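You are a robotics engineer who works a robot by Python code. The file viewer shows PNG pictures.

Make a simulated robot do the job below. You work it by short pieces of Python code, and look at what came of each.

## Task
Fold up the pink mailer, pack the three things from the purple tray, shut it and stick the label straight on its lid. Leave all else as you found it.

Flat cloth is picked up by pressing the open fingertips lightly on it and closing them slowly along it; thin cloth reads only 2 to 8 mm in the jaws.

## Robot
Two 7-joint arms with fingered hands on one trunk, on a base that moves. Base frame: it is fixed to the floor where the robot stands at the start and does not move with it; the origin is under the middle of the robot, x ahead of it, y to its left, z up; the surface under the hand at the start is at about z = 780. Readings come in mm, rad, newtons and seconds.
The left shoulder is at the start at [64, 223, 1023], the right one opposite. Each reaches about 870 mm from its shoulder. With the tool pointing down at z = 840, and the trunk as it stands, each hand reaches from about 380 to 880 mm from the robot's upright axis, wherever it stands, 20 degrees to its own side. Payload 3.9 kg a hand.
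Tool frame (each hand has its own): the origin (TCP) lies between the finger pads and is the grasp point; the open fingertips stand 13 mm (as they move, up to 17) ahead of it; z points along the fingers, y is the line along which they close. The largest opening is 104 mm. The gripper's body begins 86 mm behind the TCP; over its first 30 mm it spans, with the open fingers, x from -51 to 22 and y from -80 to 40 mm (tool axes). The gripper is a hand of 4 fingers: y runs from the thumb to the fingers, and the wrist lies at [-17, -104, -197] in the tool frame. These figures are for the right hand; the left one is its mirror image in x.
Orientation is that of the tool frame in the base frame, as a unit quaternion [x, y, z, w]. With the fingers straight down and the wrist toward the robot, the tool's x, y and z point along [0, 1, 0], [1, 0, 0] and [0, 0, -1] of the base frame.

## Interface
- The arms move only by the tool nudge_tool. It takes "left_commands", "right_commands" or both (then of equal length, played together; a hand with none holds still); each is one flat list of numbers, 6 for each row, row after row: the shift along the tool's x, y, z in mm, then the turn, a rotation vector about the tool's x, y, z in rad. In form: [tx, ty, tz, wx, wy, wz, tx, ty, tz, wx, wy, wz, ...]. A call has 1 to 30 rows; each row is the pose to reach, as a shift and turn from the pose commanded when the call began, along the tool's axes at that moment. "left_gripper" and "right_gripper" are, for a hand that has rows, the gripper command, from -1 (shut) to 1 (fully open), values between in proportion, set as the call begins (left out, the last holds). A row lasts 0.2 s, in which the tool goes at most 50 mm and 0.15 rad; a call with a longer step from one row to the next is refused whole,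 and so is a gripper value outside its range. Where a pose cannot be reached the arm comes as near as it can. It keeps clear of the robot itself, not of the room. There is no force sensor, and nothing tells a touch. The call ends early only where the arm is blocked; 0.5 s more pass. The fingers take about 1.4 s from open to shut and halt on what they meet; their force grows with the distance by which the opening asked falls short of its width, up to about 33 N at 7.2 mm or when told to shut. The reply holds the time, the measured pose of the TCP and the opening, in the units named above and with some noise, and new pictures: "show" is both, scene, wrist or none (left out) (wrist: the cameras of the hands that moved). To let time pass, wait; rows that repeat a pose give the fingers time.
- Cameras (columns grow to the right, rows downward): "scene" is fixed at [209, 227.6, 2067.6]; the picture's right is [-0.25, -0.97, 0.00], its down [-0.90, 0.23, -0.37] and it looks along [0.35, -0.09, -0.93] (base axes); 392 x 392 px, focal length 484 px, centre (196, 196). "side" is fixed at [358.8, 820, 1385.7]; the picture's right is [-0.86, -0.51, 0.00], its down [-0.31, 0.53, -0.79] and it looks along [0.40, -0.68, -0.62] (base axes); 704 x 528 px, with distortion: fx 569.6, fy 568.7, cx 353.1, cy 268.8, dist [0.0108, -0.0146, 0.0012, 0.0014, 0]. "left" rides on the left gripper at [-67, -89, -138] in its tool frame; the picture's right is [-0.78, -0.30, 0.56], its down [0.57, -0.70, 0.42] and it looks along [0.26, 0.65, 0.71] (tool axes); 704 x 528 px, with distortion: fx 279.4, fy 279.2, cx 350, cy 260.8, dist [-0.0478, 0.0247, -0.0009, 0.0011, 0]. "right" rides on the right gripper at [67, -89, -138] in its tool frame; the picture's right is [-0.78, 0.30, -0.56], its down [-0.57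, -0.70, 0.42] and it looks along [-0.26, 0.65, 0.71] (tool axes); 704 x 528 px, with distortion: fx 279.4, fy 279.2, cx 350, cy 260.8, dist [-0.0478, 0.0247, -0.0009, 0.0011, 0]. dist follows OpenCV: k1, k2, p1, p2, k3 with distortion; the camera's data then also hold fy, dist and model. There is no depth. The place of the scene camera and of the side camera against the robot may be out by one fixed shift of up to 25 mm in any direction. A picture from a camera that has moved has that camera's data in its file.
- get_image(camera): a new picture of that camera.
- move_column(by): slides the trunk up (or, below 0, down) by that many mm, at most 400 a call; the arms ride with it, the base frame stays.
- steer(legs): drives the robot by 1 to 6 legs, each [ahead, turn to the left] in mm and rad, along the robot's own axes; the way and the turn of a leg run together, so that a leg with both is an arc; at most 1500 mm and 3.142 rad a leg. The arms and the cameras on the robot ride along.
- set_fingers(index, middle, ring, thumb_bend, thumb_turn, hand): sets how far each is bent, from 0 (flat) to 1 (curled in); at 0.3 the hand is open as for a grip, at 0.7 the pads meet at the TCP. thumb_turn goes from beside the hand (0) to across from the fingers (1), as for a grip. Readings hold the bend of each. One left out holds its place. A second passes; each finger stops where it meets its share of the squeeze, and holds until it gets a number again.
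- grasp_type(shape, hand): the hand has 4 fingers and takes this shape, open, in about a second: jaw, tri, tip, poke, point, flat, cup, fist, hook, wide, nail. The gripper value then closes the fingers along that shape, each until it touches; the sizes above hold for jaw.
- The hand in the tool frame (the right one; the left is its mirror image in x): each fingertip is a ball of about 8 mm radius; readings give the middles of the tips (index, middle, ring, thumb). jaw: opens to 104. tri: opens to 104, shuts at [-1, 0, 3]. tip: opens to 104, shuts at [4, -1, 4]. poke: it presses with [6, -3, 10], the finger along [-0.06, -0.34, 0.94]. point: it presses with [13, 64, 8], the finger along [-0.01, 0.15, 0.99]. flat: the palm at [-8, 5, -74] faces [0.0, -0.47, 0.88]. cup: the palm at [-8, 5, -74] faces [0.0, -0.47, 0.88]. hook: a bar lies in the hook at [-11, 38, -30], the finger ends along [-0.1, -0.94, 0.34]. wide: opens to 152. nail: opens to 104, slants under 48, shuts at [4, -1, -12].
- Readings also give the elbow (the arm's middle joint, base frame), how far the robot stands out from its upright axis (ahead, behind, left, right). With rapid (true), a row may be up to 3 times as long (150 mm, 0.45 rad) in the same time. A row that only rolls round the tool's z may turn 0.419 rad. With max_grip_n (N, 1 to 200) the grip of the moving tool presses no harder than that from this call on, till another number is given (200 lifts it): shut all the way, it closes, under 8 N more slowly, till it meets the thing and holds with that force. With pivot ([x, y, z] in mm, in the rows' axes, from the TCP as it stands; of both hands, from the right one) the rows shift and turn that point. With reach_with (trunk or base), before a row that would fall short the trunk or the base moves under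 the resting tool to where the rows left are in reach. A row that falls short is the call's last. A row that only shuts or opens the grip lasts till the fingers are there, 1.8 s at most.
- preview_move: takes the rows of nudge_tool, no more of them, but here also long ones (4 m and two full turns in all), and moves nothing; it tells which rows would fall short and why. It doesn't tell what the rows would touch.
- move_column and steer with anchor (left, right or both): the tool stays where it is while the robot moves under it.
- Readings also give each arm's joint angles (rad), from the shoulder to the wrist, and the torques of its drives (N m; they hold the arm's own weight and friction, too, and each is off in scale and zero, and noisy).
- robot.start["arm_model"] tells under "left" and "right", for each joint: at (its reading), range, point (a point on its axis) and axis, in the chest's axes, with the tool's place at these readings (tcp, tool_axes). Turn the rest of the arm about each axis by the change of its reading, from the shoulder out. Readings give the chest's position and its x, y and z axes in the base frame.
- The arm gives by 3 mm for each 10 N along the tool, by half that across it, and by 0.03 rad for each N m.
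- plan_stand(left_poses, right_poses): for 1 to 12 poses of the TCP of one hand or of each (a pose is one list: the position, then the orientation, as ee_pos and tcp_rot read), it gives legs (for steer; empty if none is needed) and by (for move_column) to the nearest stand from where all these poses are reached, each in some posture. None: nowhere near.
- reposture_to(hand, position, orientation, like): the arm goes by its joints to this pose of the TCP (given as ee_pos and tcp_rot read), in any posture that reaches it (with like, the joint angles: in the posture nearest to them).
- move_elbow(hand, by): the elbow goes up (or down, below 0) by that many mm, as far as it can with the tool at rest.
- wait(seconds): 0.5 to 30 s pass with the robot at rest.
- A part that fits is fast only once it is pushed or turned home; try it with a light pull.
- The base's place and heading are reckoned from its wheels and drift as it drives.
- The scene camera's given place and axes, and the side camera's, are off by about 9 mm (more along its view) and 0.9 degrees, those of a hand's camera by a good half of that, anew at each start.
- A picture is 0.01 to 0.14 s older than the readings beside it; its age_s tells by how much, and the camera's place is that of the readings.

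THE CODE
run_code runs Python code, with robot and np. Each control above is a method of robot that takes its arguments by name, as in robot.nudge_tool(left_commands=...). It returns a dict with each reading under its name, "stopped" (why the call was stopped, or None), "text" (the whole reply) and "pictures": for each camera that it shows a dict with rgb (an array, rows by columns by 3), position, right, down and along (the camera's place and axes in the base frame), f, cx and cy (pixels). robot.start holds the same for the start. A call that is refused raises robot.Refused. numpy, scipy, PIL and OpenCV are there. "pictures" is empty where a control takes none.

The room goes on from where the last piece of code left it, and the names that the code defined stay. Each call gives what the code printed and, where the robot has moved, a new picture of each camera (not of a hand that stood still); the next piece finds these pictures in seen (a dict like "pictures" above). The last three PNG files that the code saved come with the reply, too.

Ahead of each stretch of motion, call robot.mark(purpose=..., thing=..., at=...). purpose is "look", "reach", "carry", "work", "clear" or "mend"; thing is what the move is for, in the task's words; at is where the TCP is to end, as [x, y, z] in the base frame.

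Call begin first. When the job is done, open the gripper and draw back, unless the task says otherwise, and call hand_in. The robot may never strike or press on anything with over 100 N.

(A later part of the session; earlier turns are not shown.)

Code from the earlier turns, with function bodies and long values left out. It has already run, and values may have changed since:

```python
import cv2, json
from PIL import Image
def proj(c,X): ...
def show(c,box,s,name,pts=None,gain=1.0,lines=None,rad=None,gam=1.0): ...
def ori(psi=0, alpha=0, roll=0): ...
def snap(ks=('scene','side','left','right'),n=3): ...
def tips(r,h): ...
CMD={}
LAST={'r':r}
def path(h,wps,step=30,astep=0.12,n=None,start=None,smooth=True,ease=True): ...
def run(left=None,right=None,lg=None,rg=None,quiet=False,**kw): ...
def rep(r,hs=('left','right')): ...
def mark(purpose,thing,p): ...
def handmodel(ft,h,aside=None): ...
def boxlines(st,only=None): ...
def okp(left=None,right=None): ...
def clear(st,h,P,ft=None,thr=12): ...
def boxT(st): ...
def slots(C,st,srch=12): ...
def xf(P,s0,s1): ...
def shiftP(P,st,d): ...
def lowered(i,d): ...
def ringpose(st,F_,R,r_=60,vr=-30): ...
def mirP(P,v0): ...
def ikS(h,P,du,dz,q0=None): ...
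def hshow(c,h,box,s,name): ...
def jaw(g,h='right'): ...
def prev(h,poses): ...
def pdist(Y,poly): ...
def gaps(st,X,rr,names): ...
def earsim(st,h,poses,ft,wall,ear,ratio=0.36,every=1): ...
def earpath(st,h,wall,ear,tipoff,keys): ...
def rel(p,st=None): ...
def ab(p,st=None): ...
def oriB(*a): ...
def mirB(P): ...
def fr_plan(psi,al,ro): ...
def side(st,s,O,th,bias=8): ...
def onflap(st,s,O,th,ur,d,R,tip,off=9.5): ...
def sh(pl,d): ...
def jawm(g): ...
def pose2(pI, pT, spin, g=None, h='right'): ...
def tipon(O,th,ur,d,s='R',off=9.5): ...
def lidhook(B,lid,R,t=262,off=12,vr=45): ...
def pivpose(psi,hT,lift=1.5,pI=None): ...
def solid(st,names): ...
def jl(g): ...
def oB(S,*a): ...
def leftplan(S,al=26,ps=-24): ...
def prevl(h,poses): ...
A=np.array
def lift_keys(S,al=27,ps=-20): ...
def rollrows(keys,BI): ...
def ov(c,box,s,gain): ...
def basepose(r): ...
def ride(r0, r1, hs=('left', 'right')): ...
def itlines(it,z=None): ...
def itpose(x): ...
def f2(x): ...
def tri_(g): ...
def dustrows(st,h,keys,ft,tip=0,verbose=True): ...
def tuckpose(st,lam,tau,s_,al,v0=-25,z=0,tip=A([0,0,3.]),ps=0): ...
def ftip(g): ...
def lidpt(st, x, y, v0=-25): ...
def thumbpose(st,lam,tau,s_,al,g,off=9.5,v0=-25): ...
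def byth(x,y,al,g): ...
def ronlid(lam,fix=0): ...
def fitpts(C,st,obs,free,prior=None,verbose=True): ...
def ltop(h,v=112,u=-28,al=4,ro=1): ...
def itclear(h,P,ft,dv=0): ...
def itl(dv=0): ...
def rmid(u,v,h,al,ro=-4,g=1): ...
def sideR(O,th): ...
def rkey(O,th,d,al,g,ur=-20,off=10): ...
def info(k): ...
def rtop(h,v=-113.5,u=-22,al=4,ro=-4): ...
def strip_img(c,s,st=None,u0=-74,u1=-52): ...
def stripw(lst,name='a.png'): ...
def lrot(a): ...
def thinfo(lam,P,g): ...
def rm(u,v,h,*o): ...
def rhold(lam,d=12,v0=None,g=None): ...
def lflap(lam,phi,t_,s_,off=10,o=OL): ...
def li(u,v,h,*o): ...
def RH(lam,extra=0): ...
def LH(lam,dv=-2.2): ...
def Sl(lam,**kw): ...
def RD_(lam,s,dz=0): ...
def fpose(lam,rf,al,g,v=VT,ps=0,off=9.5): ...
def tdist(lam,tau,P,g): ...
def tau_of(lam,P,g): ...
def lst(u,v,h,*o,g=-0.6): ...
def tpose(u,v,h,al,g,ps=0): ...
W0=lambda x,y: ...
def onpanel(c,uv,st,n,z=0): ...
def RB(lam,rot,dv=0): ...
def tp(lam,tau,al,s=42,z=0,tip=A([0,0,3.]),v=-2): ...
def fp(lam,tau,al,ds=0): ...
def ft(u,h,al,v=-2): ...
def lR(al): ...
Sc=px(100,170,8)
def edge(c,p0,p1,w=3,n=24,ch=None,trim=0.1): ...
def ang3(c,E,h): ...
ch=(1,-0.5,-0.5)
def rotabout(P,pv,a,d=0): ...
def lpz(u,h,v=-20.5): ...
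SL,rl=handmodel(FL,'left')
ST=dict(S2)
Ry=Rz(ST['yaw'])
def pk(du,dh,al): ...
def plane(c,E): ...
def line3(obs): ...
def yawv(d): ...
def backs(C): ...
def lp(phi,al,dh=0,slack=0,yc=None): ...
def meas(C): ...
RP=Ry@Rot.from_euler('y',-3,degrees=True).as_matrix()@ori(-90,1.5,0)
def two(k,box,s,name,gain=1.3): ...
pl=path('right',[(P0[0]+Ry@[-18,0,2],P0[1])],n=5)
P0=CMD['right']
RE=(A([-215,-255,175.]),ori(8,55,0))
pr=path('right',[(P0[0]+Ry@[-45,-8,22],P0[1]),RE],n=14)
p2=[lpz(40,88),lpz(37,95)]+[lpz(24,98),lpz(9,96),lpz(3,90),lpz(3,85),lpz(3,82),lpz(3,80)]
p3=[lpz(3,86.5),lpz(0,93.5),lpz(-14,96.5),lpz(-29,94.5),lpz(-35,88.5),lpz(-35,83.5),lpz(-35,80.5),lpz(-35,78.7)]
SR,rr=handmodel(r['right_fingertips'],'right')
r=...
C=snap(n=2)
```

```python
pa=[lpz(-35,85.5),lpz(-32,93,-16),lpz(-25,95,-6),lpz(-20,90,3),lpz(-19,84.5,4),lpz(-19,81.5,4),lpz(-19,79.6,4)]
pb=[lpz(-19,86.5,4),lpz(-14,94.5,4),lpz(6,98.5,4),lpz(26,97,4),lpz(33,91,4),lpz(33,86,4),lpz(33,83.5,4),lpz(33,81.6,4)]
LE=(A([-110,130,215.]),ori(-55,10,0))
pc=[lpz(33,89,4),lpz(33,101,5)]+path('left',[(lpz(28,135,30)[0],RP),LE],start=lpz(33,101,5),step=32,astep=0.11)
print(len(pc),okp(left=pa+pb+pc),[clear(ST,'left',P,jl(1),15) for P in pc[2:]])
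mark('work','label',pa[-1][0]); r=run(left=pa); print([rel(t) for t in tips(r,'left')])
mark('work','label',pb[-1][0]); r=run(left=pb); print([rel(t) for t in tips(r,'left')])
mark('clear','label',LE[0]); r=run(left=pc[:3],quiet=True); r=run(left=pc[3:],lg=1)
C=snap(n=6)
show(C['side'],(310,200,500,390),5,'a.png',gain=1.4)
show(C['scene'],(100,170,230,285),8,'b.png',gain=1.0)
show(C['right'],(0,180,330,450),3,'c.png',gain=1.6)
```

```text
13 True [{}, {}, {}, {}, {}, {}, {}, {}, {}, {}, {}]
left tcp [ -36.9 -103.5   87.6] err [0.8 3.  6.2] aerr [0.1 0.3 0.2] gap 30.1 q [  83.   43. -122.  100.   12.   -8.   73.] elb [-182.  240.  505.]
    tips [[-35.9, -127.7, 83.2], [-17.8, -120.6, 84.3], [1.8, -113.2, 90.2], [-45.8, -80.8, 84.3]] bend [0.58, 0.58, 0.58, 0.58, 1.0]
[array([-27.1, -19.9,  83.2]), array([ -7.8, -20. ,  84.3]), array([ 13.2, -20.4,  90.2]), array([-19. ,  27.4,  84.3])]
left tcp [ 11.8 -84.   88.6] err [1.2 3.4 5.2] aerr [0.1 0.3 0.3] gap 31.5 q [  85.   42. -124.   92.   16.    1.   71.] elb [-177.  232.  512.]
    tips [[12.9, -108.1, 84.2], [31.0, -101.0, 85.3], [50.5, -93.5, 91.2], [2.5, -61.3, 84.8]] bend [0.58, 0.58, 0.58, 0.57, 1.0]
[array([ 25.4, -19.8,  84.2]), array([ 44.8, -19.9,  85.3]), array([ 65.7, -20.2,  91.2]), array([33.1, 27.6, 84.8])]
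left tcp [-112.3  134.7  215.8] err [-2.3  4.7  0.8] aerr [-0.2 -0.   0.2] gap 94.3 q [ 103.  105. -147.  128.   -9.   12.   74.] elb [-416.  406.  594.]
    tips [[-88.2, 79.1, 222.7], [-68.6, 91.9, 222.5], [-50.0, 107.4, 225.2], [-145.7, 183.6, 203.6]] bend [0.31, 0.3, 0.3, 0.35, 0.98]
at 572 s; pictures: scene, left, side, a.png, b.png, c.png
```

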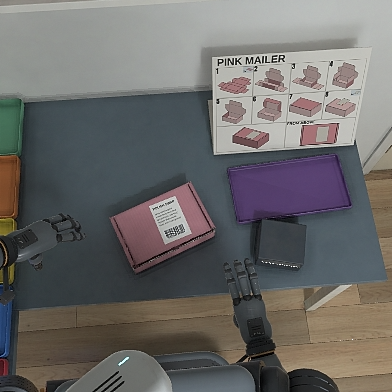

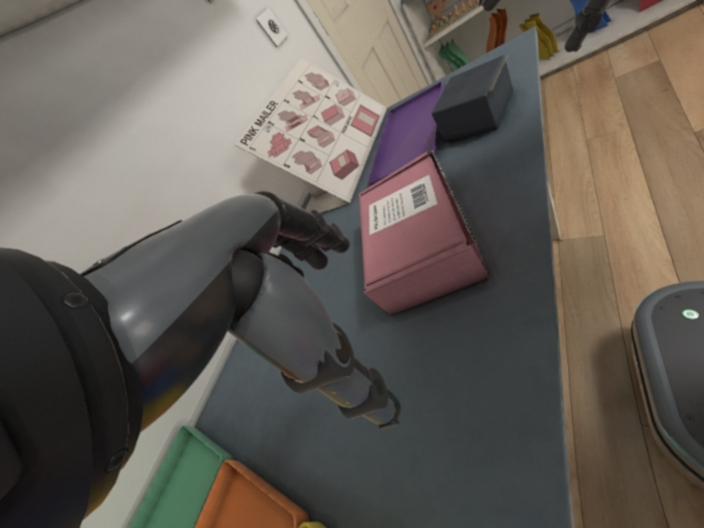

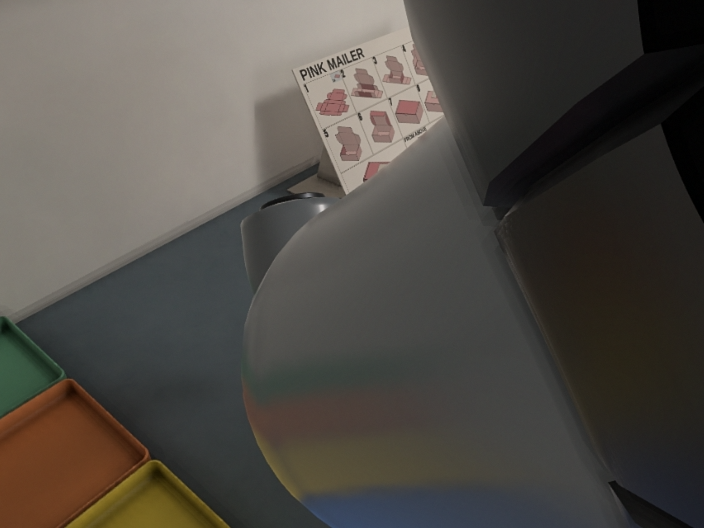

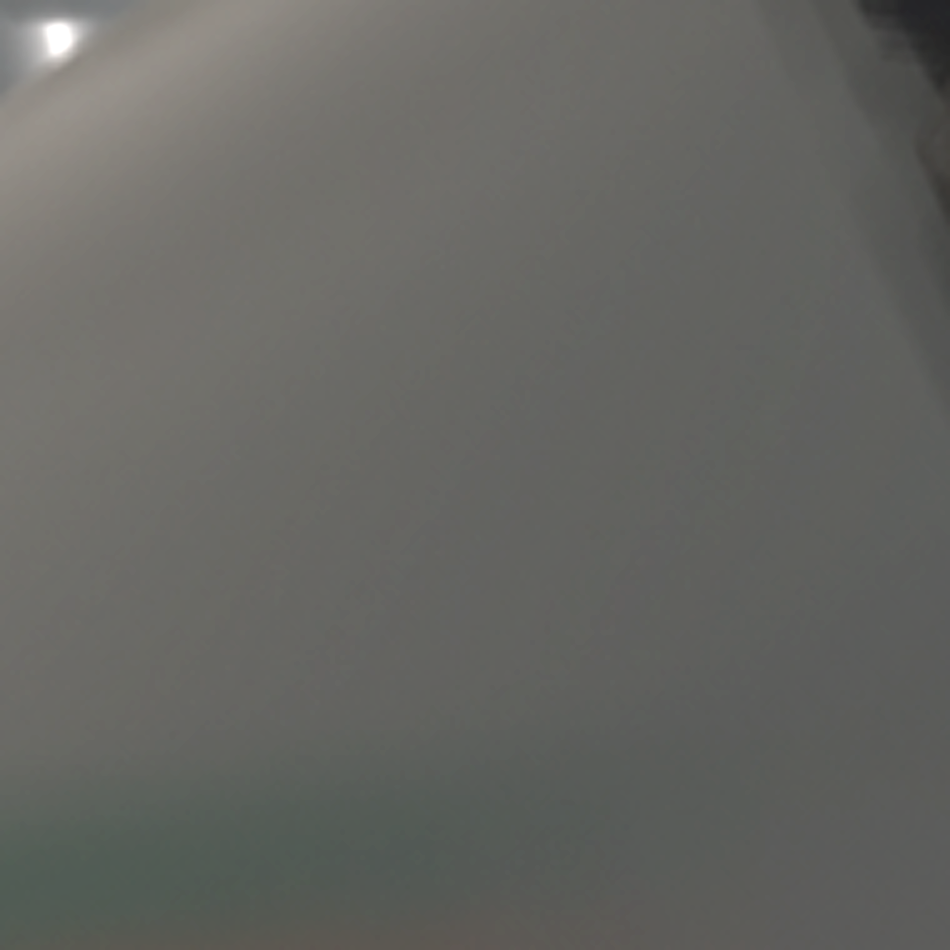

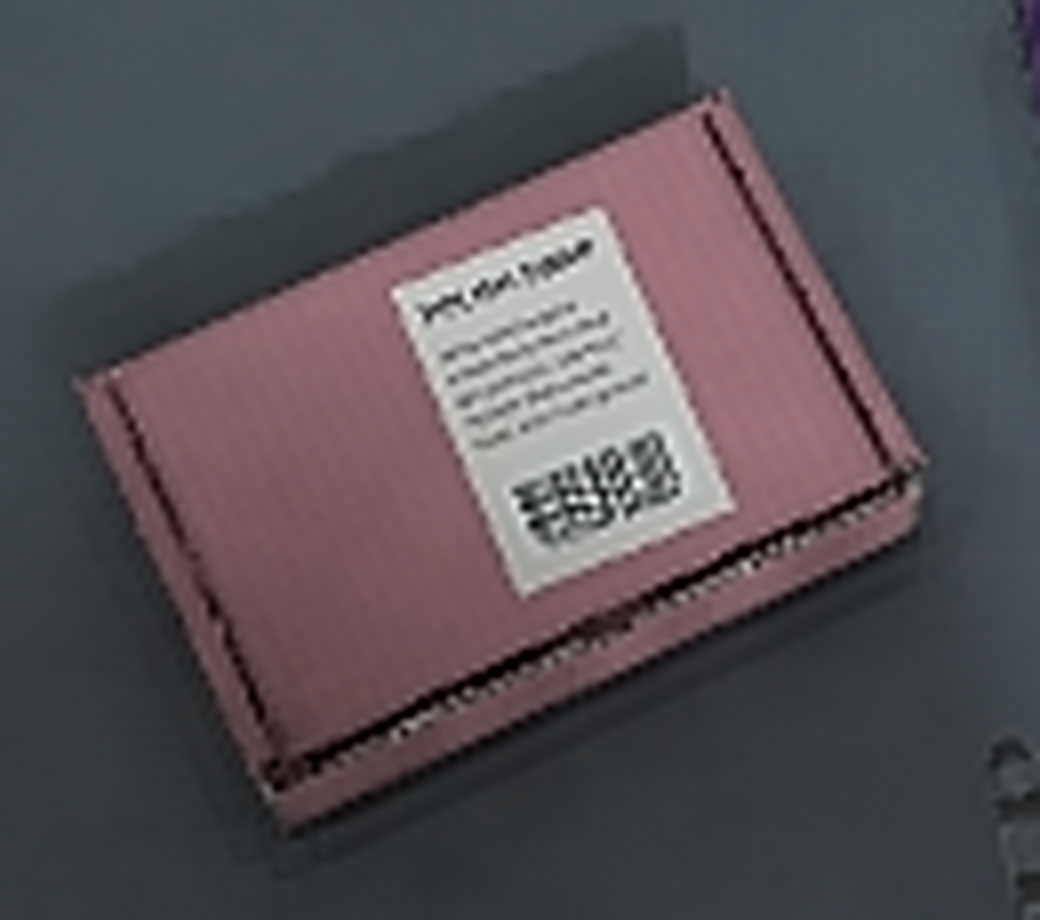

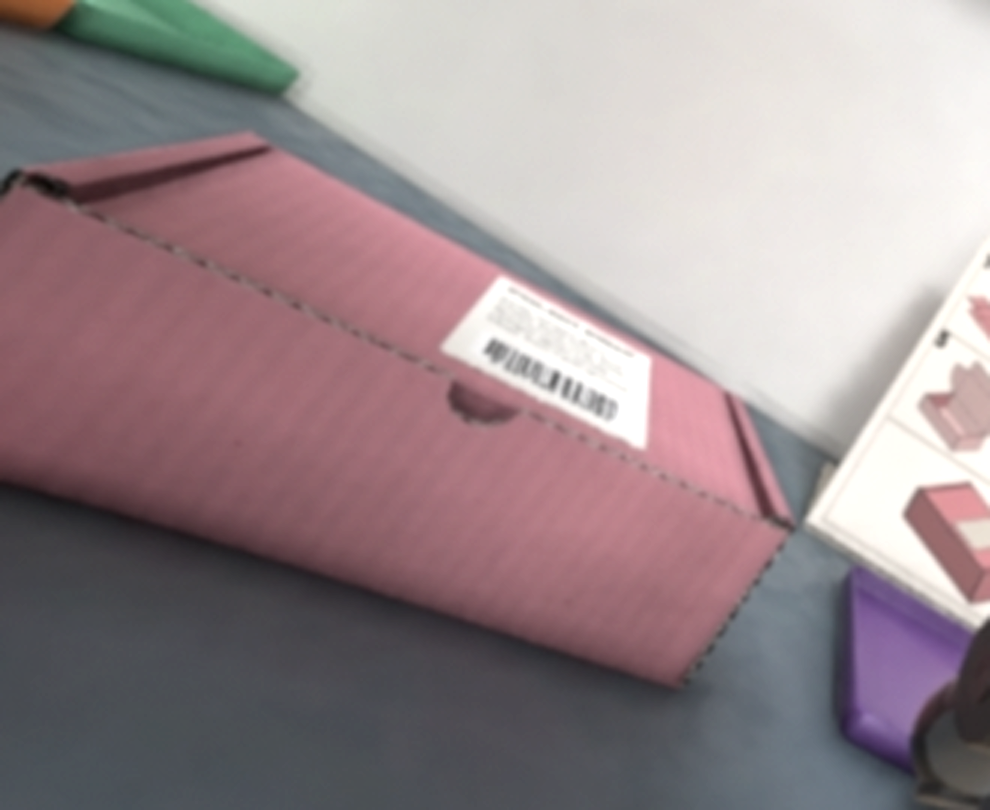

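```python
def fin(C):
    c=C['scene']
    print('back',ang3(c,edge(c,Sc(75,383),Sc(727,87),2.5,60,ch),74.5),'Lwall',ang3(c,edge(c,Sc(75,383),Sc(262,785),2,40,ch),75),'Rwall',ang3(c,edge(c,Sc(727,87),Sc(925,462),2,40,ch),75))
    for n,a,b,h in [('far',(390,290),(603,205),74),('near',(523,600),(737,510),70),('left',(390,290),(523,600),72),('right',(603,205),(737,510),72)]:
        print(n,ang3(c,edge(c,Sc(*a),Sc(*b),2,30,ch),h))
fin(C)
show(C['left'],(340,130,510,330),5,'a.png',gain=1.2,lines=boxlines(ST,['lid']))
c=C['scene']; P=[ab((u,v,73)) for u,v in [(100,150),(100,-150),(-100,-150),(-100,150)]]
for k,nm_ in (('scene','b.png'),('left','c.png')):
    c=C[k]; uu,vv=np.meshgrid(np.linspace(100,-100,600),np.linspace(150,-150,900),indexing='ij')
    X=ab((0,0,0))+np.c_[uu.ravel(),vv.ravel(),(74.5+(uu.ravel()-74)*0.035)]@Ry.T
    q=proj(c,X).reshape(600,900,2).astype(np.float32)-0.5
    Image.fromarray(np.clip(cv2.remap(c['rgb'].astype(np.float32),q[...,0],q[...,1],cv2.INTER_CUBIC)*1.2,0,255).astype(np.uint8)).save(nm_)
```

```text
back (np.float64(0.12), array([75.1,  4.1]), 0.15) Lwall (np.float64(0.12), array([ -1.8, 123.6]), 0.2) Rwall (np.float64(0.11), array([   0.4, -117.2]), 0.12)
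far (np.float64(-2.54), array([ 57.9, -22.6]), 0.13)
near (np.float64(-2.84), array([-56.7, -17. ]), 0.1)
left (np.float64(-2.89), array([ 1.2, 18.6]), 0.11)
right (np.float64(-3.25), array([ -2.3, -58. ]), 0.12)
at 572 s; pictures: a.png, b.png, c.png
```

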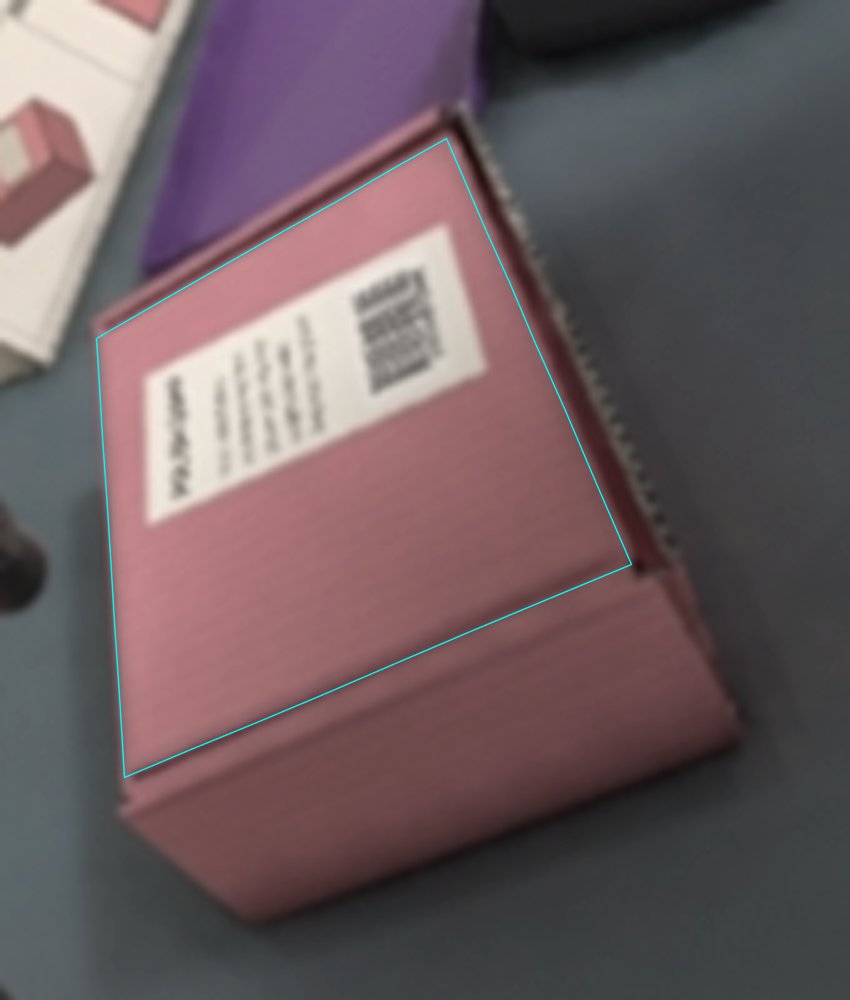

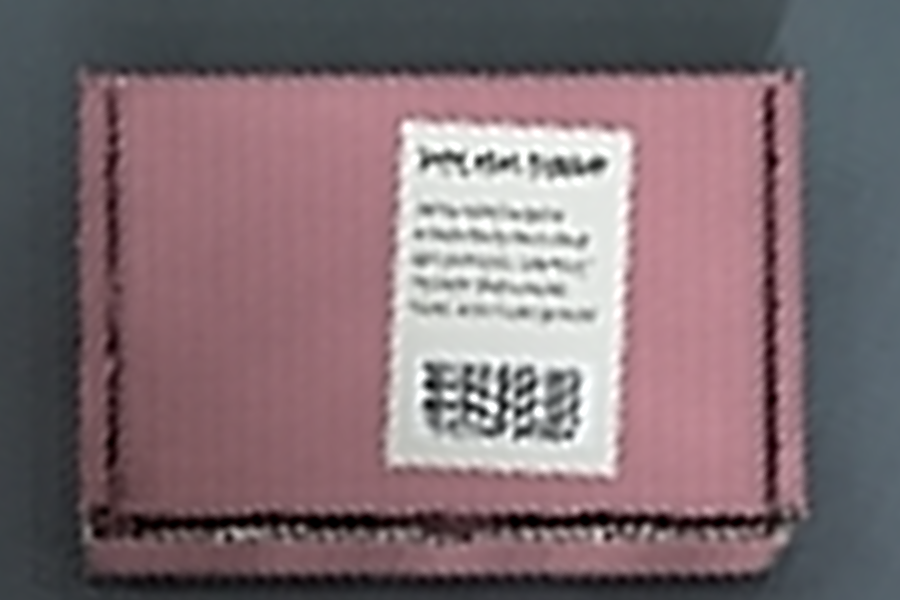

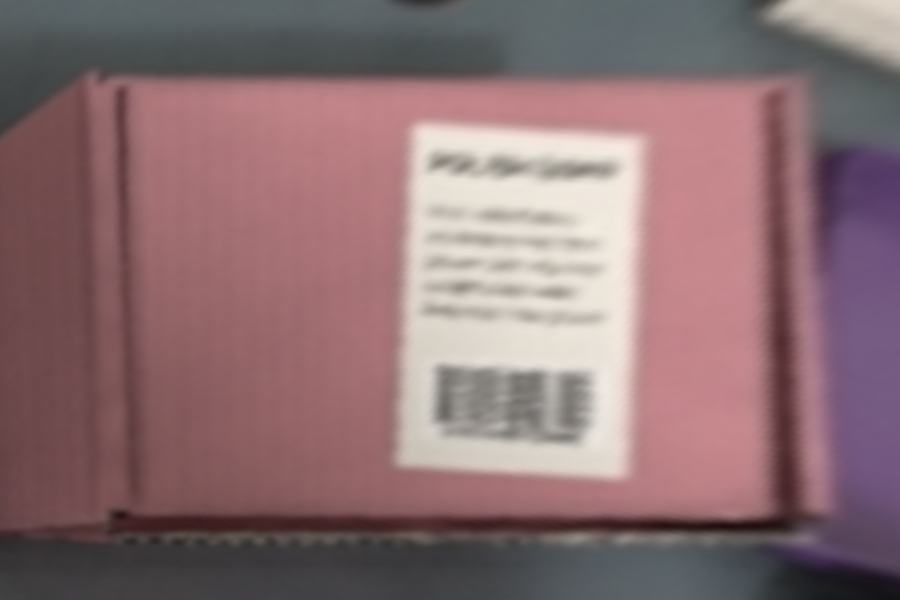

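```python
C0=C
r=robot.wait(seconds=10); LAST['r']=r
C=snap(n=6); fin(C)
for k in ('right','left','scene'): print(k,np.abs(C[k]['rgb'].astype(float)-C0[k]['rgb']).mean().round(2))
s0=robot.start['pictures']['scene']['rgb']; s1=C['scene']['rgb'].astype(np.uint8)
Image.fromarray(cv2.resize(np.hstack([s0,s1]),None,fx=1.8,fy=1.8,interpolation=cv2.INTER_CUBIC)).save('a.png')
Image.fromarray(cv2.resize(((s0.astype(float)+s1)/2).astype(np.uint8),None,fx=2.6,fy=2.6,interpolation=cv2.INTER_CUBIC)).save('b.png')
Image.fromarray(np.vstack([show(c['right'],(0,200,330,420),2.4,None,gain=1.6) for c in (C0,C)])).save('c.png')
```

```text
back (np.float64(0.13), array([75.1,  4.1]), 0.11) Lwall (np.float64(0.04), array([ -1.8, 123.7]), 0.18) Rwall (np.float64(0.14), array([   0.4, -117.2]), 0.12)
far (np.float64(-2.58), array([ 57.9, -22.6]), 0.13)
near (np.float64(-2.88), array([-56.7, -17. ]), 0.12)
left (np.float64(-2.89), array([ 1.2, 18.6]), 0.14)
right (np.float64(-3.22), array([ -2.3, -58. ]), 0.1)
right 0.56
left 2.44
scene 0.67
at 586 s; pictures: scene, side, a.png, b.png, c.png
```

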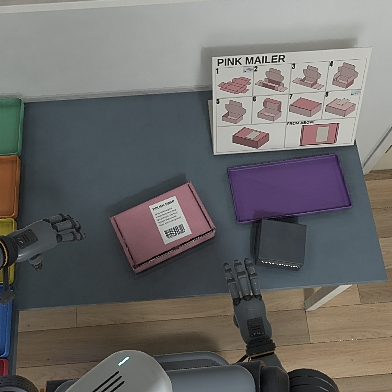

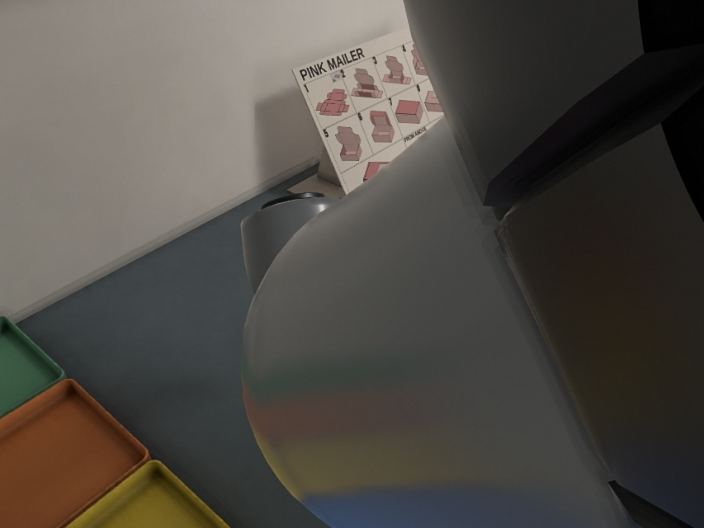

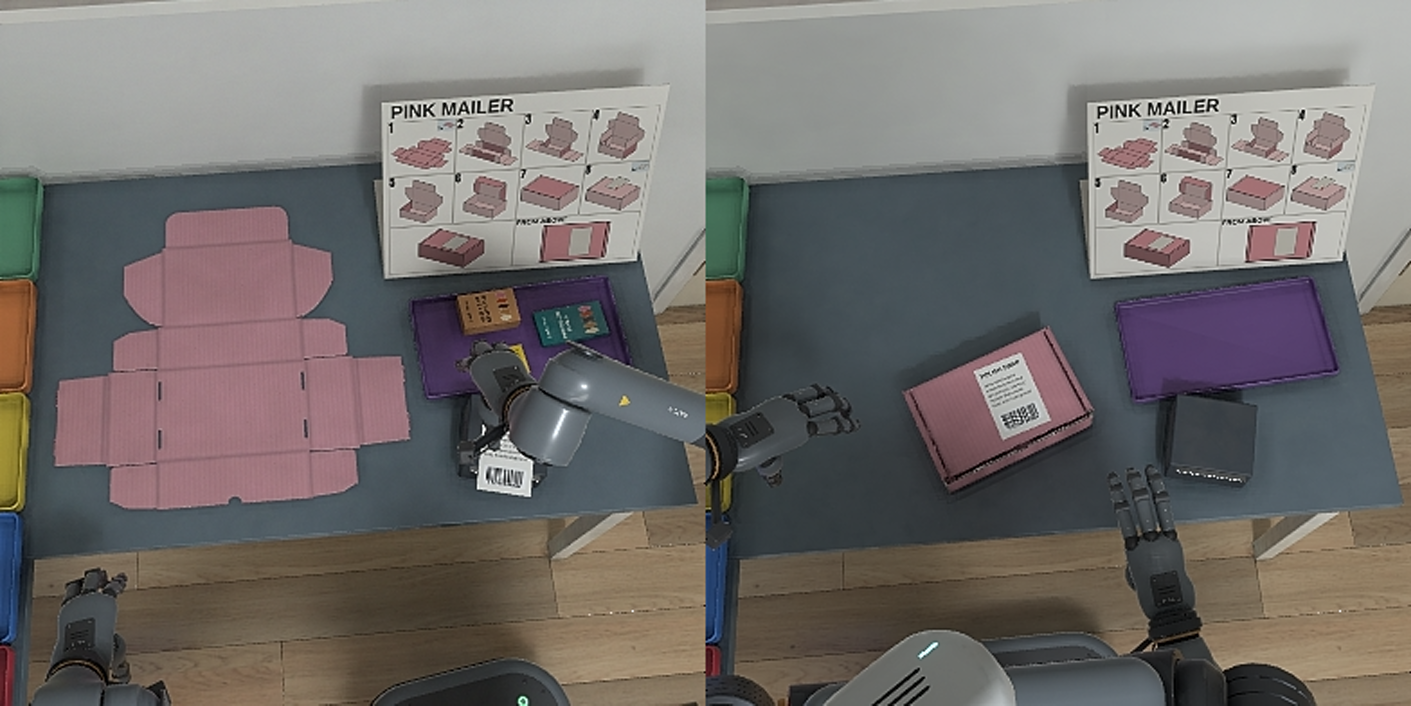

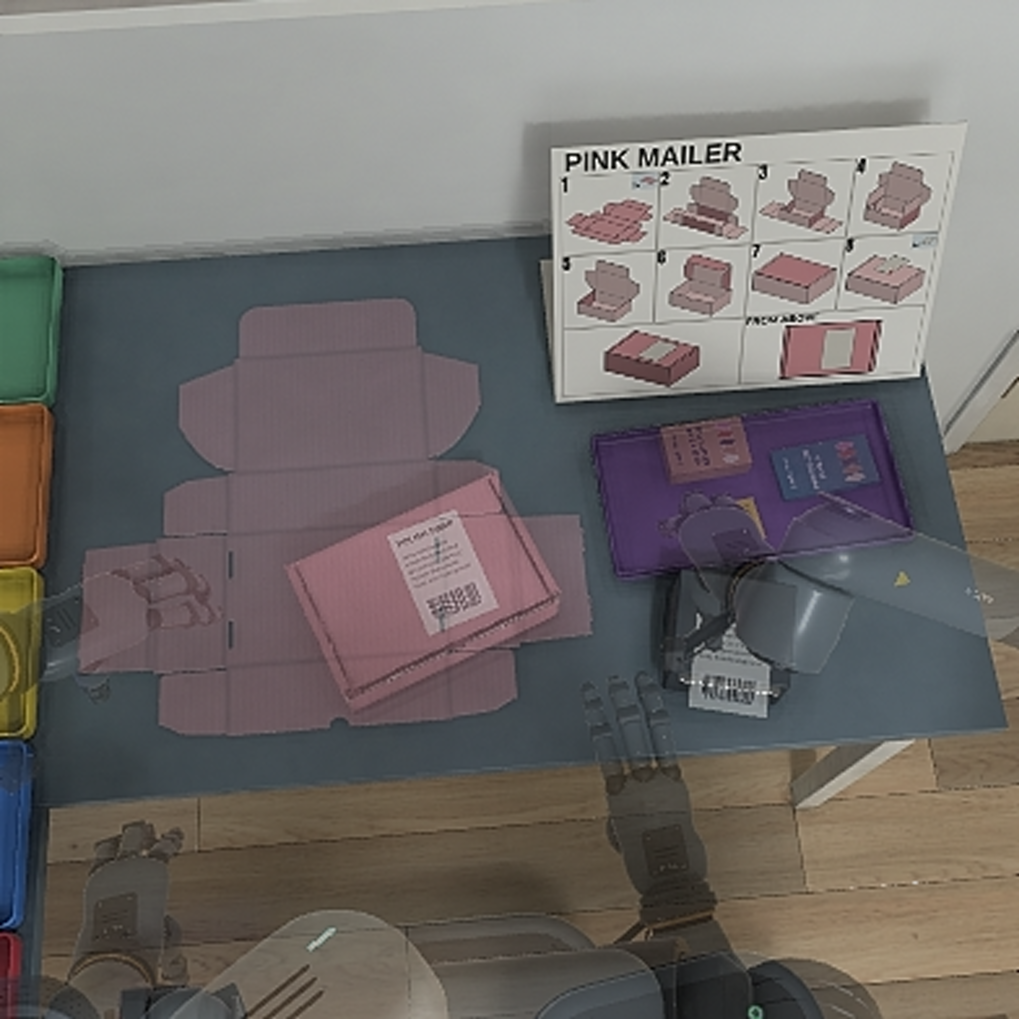

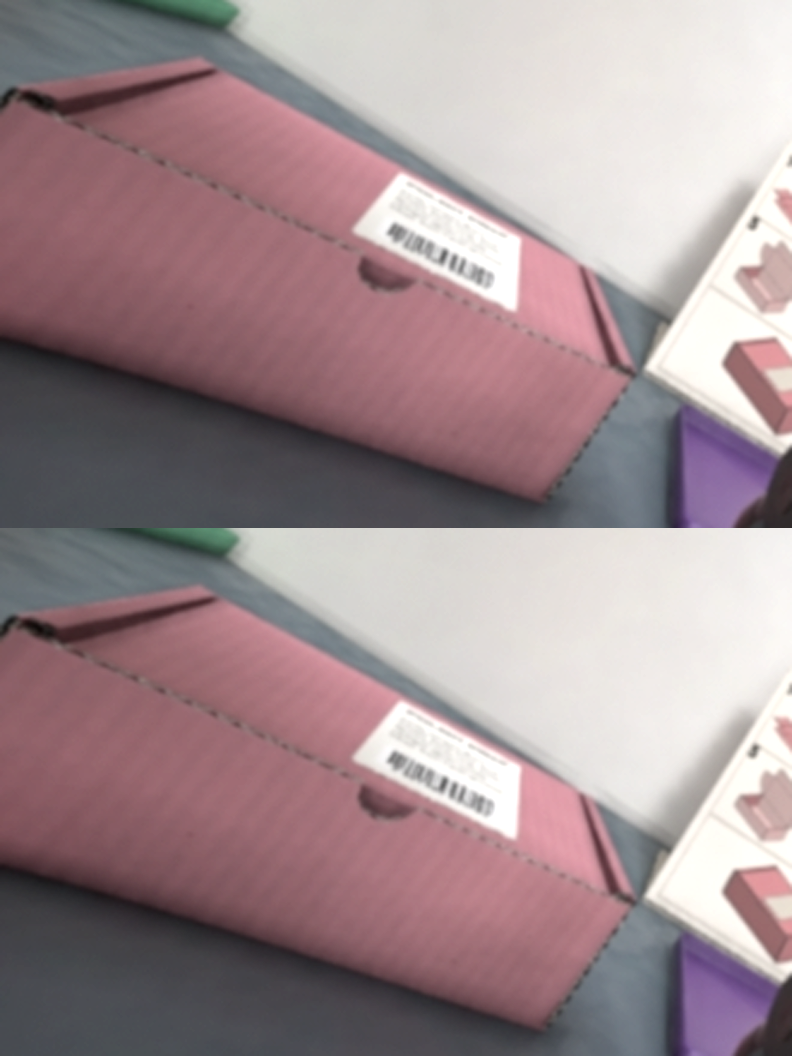

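Request:
hand_in()

```text
Handed in.
```

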